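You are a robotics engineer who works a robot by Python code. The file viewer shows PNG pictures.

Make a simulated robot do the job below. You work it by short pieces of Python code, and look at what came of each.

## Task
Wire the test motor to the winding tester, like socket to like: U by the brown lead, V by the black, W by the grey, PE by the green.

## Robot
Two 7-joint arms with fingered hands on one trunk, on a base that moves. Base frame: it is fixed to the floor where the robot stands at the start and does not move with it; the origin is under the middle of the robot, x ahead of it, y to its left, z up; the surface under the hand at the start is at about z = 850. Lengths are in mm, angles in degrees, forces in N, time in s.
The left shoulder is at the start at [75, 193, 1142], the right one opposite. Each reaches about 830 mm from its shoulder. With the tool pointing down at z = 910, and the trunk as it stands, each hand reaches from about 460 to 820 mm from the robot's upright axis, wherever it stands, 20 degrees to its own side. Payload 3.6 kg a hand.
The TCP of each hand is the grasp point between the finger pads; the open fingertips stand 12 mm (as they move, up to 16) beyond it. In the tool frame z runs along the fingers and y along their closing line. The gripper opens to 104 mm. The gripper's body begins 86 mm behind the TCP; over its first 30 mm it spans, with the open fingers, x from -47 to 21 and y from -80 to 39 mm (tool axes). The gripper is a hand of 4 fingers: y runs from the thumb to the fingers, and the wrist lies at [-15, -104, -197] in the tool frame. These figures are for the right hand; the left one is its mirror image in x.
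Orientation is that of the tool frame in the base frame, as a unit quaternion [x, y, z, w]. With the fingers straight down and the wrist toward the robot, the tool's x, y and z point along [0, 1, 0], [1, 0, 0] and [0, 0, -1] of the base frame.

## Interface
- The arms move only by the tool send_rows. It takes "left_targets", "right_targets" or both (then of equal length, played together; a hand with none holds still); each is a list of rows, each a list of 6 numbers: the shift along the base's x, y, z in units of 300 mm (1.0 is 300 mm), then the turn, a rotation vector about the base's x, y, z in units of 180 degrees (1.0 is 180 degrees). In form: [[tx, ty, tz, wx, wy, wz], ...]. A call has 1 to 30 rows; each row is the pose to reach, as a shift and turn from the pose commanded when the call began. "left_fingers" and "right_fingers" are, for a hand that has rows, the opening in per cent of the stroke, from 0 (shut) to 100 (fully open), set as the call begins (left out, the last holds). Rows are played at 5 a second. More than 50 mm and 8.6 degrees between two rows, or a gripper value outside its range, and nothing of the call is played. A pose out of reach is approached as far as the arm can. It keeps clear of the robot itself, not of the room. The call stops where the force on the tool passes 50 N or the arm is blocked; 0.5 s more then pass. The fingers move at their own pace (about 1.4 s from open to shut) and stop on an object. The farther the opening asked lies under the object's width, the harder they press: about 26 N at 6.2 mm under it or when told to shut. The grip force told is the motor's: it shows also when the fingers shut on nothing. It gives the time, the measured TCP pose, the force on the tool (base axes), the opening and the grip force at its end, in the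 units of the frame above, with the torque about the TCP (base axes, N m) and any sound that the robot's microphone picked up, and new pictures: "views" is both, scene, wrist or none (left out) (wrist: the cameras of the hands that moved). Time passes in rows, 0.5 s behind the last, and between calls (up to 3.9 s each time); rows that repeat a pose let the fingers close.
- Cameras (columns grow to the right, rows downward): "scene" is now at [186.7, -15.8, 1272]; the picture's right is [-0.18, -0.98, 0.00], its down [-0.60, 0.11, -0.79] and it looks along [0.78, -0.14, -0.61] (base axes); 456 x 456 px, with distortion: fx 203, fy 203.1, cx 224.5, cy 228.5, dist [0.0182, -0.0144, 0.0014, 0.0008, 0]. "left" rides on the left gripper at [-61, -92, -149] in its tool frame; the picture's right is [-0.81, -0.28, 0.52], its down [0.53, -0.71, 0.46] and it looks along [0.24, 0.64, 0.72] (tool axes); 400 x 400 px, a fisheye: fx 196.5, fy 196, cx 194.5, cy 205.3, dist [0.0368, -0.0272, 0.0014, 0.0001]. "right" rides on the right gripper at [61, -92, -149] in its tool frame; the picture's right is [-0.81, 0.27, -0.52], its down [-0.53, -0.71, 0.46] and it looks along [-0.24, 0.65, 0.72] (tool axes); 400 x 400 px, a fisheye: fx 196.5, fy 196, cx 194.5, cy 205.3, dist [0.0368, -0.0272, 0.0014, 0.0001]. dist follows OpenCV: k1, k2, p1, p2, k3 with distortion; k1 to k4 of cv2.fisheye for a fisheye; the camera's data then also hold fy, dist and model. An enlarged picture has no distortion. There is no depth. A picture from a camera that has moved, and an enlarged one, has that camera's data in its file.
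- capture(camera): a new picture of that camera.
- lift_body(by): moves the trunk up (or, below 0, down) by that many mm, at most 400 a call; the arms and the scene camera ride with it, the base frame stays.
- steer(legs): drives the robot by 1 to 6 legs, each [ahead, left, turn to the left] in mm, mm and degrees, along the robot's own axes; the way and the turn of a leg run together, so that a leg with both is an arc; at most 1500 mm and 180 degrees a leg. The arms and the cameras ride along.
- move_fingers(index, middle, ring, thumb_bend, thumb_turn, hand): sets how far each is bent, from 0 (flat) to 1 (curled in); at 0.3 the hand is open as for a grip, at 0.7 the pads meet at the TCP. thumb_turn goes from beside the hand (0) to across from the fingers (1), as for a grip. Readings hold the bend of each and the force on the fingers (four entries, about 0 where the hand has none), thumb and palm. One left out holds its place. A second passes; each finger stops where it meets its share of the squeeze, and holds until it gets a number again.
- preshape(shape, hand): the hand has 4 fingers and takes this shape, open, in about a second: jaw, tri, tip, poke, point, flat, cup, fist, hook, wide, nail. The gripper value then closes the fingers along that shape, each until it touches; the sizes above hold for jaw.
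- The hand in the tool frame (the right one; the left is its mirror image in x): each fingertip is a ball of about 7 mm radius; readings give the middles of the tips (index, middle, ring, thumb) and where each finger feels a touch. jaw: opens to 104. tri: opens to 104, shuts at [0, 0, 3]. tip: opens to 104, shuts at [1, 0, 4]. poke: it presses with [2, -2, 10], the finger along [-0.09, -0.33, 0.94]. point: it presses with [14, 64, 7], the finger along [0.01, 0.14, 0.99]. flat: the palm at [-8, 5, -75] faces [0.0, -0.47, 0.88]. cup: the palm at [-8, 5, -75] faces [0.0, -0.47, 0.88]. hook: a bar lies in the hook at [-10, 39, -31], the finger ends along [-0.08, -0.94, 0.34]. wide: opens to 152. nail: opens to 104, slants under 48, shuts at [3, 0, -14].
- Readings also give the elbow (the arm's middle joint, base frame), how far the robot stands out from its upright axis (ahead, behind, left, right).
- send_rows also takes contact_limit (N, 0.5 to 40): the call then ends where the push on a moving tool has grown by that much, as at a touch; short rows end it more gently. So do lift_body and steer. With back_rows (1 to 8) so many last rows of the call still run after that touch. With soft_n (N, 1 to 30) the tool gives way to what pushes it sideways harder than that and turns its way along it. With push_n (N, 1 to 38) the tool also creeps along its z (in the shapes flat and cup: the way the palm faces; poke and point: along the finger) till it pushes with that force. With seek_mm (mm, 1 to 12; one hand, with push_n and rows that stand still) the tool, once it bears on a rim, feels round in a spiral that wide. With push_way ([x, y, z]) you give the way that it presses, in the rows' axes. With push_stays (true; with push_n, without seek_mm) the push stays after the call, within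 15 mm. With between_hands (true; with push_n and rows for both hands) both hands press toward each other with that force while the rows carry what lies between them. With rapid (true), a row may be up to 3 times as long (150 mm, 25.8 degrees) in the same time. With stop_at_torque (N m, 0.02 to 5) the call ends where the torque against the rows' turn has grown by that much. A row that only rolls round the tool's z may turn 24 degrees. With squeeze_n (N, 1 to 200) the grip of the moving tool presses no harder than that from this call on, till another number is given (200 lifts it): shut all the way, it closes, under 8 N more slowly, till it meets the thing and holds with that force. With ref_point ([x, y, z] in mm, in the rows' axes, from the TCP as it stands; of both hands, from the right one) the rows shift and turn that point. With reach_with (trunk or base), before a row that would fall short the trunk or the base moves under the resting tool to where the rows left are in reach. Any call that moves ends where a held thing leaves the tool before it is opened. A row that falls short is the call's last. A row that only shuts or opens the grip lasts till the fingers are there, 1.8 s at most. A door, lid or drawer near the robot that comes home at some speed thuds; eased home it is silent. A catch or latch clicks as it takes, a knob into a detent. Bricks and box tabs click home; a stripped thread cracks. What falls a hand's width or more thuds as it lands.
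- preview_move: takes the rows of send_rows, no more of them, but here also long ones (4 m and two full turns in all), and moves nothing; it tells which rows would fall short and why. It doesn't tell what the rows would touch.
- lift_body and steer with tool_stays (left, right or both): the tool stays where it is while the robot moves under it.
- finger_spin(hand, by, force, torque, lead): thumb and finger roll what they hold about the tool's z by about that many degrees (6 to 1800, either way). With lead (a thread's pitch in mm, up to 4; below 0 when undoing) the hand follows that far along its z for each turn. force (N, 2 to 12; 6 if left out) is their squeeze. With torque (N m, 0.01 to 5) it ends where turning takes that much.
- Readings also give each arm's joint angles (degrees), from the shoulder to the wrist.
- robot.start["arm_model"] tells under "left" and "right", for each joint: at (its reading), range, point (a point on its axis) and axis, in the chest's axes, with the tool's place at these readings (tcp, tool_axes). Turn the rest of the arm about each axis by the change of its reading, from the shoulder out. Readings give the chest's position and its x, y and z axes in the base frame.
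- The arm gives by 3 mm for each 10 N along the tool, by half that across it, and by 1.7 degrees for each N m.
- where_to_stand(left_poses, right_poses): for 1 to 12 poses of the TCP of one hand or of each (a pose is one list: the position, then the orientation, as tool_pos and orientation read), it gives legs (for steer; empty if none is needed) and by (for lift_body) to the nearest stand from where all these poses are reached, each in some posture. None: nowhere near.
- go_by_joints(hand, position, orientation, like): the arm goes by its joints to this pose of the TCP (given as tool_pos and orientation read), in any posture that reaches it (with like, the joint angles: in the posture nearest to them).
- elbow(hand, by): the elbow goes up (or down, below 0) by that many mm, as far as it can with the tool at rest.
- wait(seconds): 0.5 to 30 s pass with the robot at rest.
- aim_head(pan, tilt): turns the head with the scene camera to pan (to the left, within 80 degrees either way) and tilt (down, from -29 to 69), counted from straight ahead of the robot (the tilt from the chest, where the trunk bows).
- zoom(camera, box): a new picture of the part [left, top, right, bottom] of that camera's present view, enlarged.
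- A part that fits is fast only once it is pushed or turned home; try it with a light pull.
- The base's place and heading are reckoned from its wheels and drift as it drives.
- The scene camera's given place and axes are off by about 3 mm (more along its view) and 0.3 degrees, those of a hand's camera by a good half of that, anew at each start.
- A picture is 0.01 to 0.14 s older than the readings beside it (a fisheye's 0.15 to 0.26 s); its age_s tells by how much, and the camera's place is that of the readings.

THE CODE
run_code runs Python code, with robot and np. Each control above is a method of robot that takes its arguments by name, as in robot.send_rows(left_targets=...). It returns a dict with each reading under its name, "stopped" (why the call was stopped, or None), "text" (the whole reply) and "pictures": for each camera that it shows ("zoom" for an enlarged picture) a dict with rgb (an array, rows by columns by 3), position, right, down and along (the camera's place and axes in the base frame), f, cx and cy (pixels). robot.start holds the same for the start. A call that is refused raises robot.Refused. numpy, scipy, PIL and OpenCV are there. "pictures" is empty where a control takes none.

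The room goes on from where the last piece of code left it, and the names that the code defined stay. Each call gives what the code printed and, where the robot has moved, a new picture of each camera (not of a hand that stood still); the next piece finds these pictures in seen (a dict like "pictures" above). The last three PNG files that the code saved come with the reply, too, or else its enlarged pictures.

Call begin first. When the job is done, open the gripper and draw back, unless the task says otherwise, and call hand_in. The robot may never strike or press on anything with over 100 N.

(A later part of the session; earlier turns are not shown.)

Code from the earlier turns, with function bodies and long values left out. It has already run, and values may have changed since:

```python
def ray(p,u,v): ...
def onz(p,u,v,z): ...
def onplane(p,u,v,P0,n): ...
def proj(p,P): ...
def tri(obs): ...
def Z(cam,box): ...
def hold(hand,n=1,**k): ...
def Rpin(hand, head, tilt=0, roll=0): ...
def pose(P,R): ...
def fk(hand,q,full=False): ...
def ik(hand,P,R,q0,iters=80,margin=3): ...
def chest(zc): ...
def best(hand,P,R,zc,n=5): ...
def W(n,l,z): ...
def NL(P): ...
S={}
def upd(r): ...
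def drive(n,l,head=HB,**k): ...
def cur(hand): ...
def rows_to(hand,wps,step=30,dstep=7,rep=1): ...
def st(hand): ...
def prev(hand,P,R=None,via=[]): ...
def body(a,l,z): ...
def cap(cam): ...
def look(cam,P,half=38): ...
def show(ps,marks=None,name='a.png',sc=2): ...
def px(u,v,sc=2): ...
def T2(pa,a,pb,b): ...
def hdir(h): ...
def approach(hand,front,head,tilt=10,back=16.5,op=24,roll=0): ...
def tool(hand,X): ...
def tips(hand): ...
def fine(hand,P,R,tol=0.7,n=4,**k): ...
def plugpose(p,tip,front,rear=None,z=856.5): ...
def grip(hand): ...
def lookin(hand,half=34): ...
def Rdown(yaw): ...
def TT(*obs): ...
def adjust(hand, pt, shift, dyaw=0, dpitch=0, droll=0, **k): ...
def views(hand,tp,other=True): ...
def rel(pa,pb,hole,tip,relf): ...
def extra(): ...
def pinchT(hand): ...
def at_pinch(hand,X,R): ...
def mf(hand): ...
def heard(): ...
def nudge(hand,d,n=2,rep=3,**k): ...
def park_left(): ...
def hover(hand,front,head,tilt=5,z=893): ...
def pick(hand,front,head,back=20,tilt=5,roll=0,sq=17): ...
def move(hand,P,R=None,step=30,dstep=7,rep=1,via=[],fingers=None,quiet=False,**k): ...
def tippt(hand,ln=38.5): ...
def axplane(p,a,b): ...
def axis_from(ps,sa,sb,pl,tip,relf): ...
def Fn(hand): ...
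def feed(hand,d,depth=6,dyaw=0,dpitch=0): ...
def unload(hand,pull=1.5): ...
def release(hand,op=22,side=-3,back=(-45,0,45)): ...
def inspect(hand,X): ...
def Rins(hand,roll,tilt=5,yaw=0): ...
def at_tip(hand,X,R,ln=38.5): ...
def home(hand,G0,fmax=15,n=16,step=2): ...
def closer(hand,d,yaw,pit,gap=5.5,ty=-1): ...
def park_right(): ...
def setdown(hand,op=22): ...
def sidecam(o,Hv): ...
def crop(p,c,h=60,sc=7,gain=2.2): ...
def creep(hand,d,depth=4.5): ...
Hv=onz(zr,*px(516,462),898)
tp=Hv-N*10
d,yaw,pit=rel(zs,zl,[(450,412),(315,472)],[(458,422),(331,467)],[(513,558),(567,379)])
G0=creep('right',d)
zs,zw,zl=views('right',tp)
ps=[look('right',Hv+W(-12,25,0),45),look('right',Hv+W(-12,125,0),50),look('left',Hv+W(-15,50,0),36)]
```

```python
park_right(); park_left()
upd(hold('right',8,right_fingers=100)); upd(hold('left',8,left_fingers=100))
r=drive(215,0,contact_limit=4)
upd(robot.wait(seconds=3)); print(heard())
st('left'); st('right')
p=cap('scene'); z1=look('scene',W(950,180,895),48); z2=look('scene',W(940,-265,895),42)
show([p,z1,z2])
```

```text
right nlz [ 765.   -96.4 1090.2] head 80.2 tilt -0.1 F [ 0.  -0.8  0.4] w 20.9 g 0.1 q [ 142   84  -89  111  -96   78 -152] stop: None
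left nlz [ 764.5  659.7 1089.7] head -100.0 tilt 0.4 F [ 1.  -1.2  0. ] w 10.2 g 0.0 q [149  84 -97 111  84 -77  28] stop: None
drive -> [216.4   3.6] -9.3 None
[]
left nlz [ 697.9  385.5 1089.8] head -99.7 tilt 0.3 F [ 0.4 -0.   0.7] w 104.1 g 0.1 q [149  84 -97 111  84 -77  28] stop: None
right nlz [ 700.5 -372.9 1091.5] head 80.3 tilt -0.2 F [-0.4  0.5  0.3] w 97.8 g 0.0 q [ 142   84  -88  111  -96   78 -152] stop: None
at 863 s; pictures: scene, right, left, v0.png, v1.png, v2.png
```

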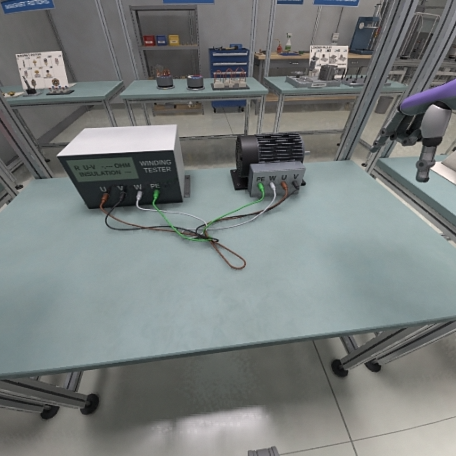

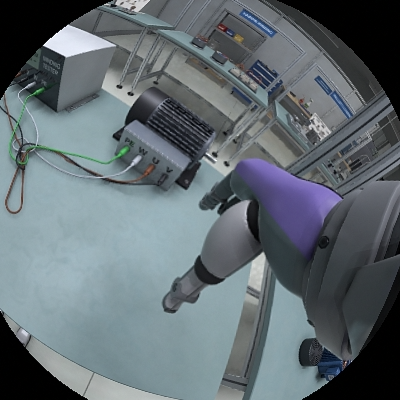

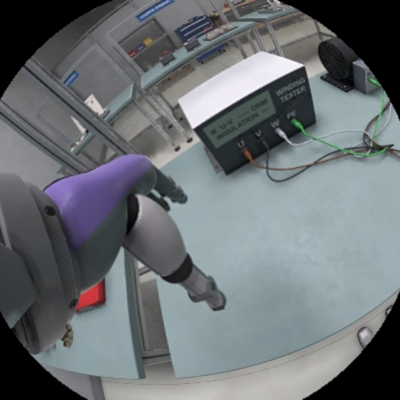

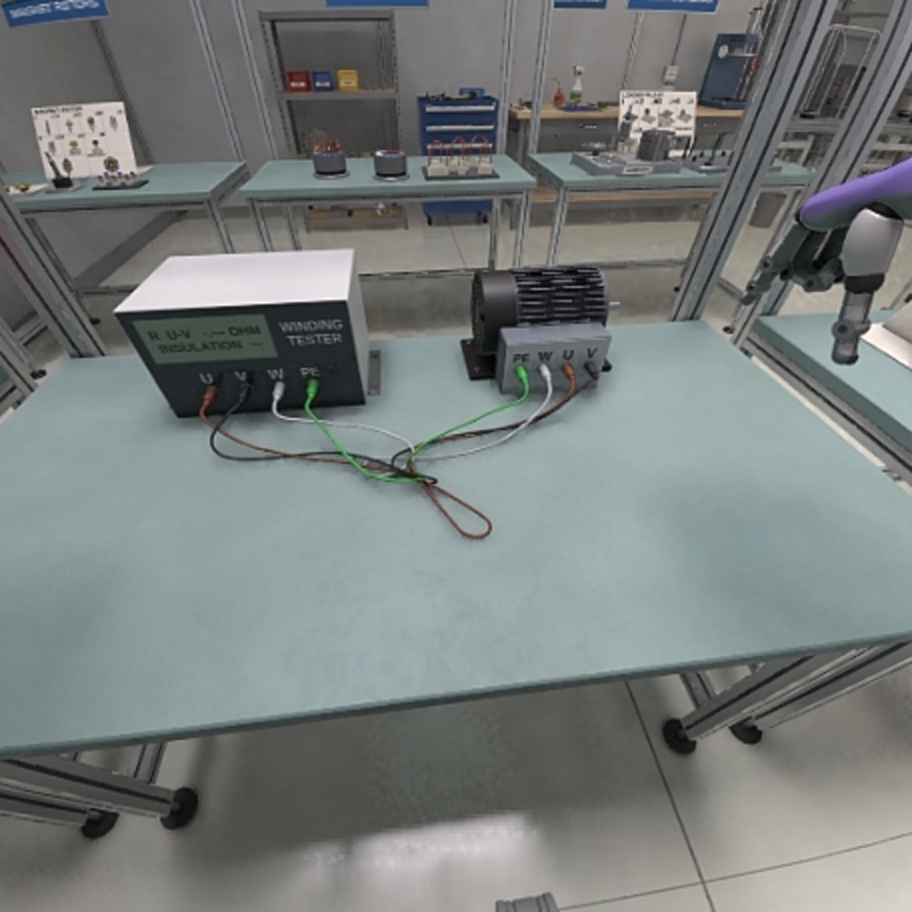

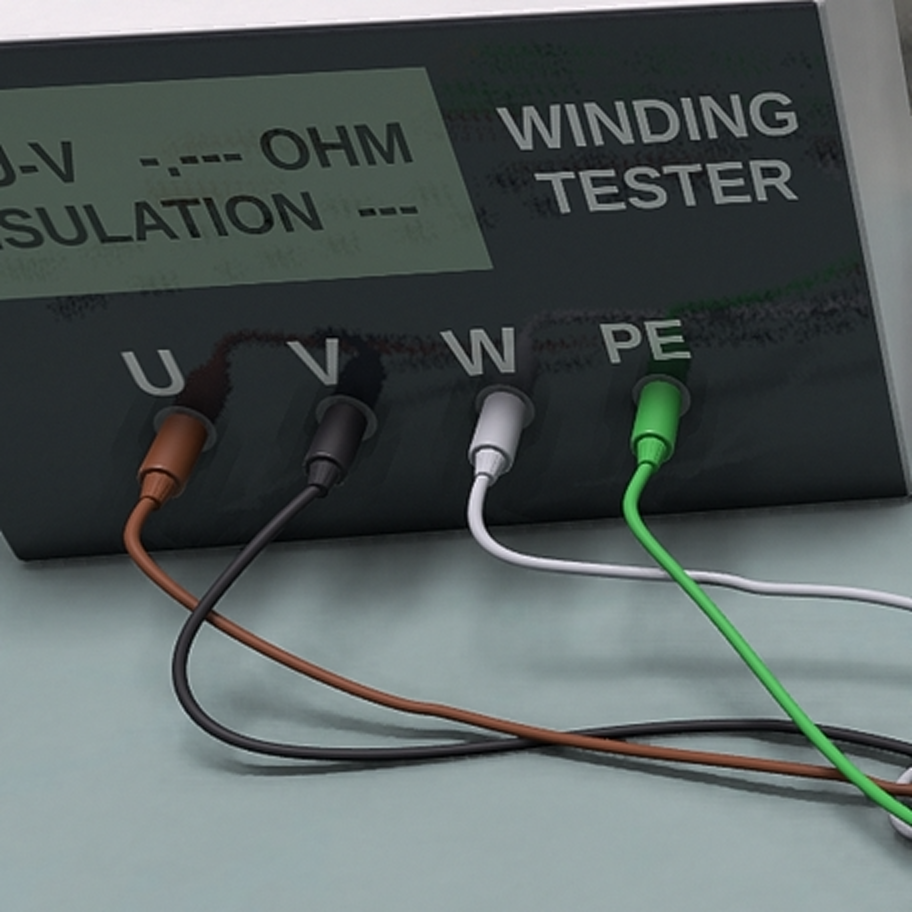

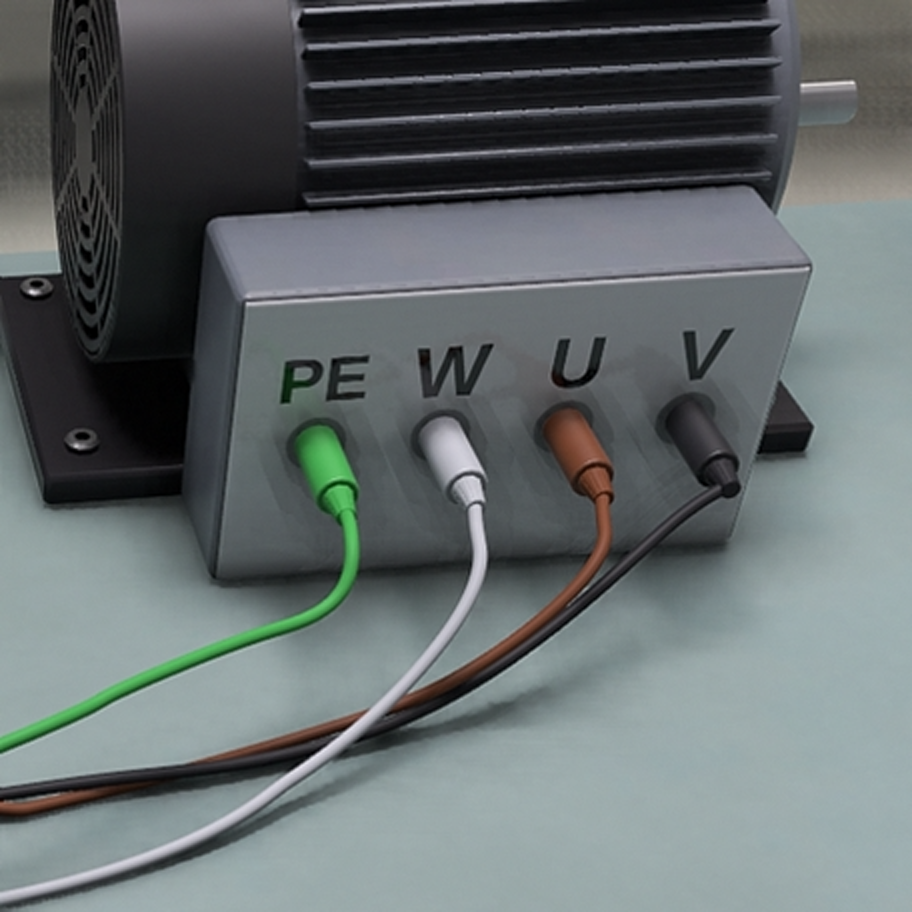

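```python
show([look('right',W(925,-280,890),36),look('scene',W(790,-10,860),45)])
```

```text
at 863 s; pictures: v0.png, v1.png
```

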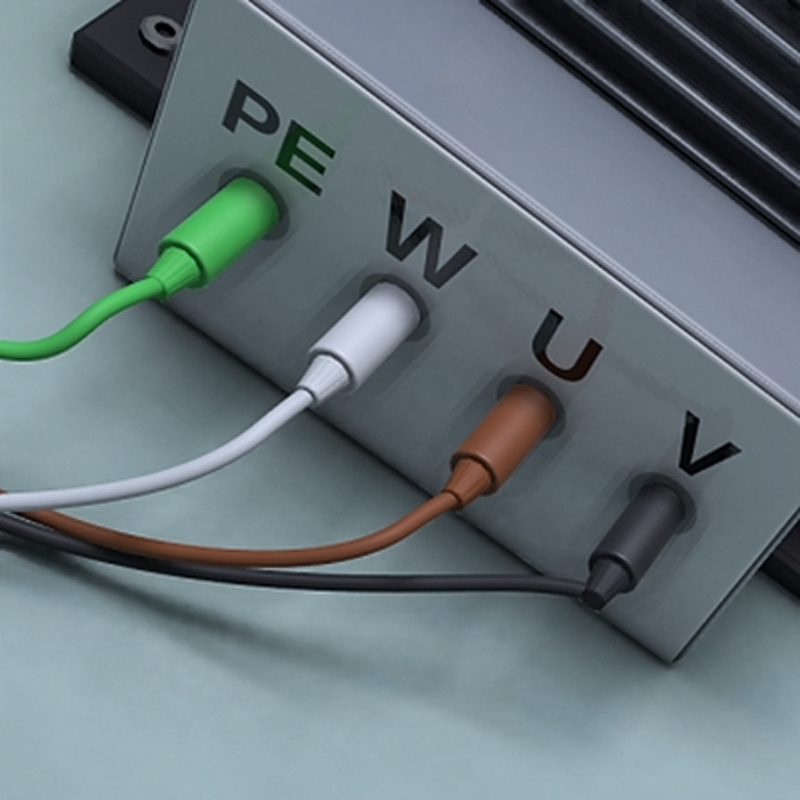

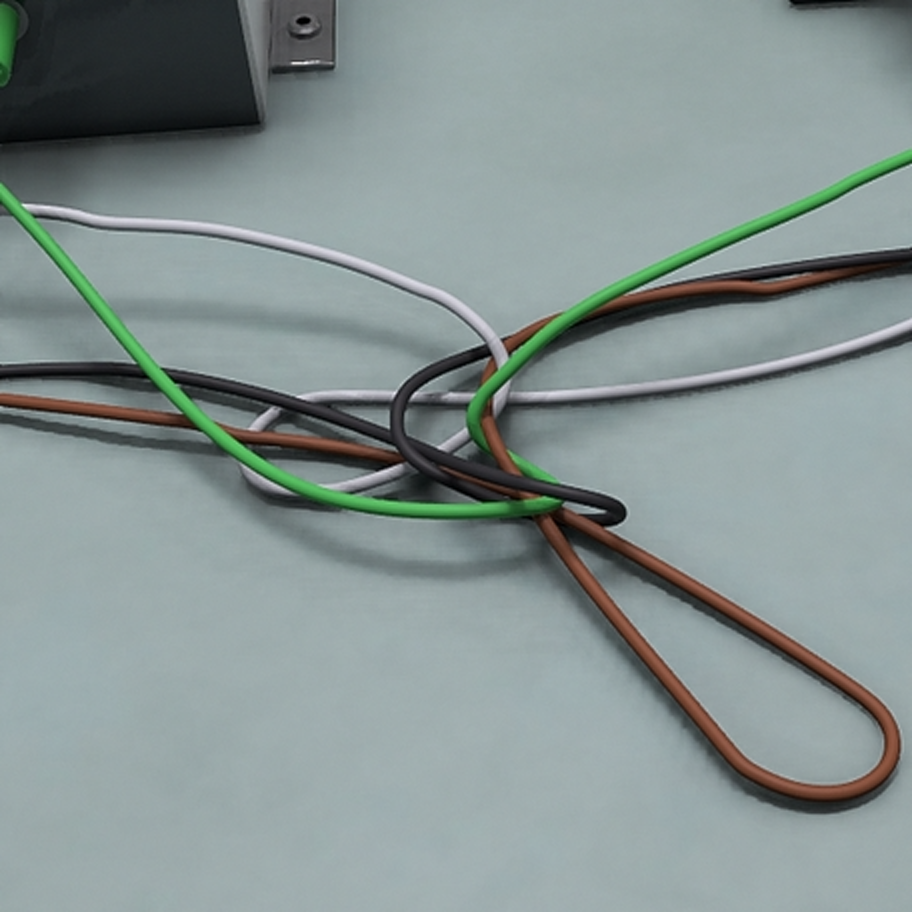

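Request:
hand_in()

```text
Handed in.
```

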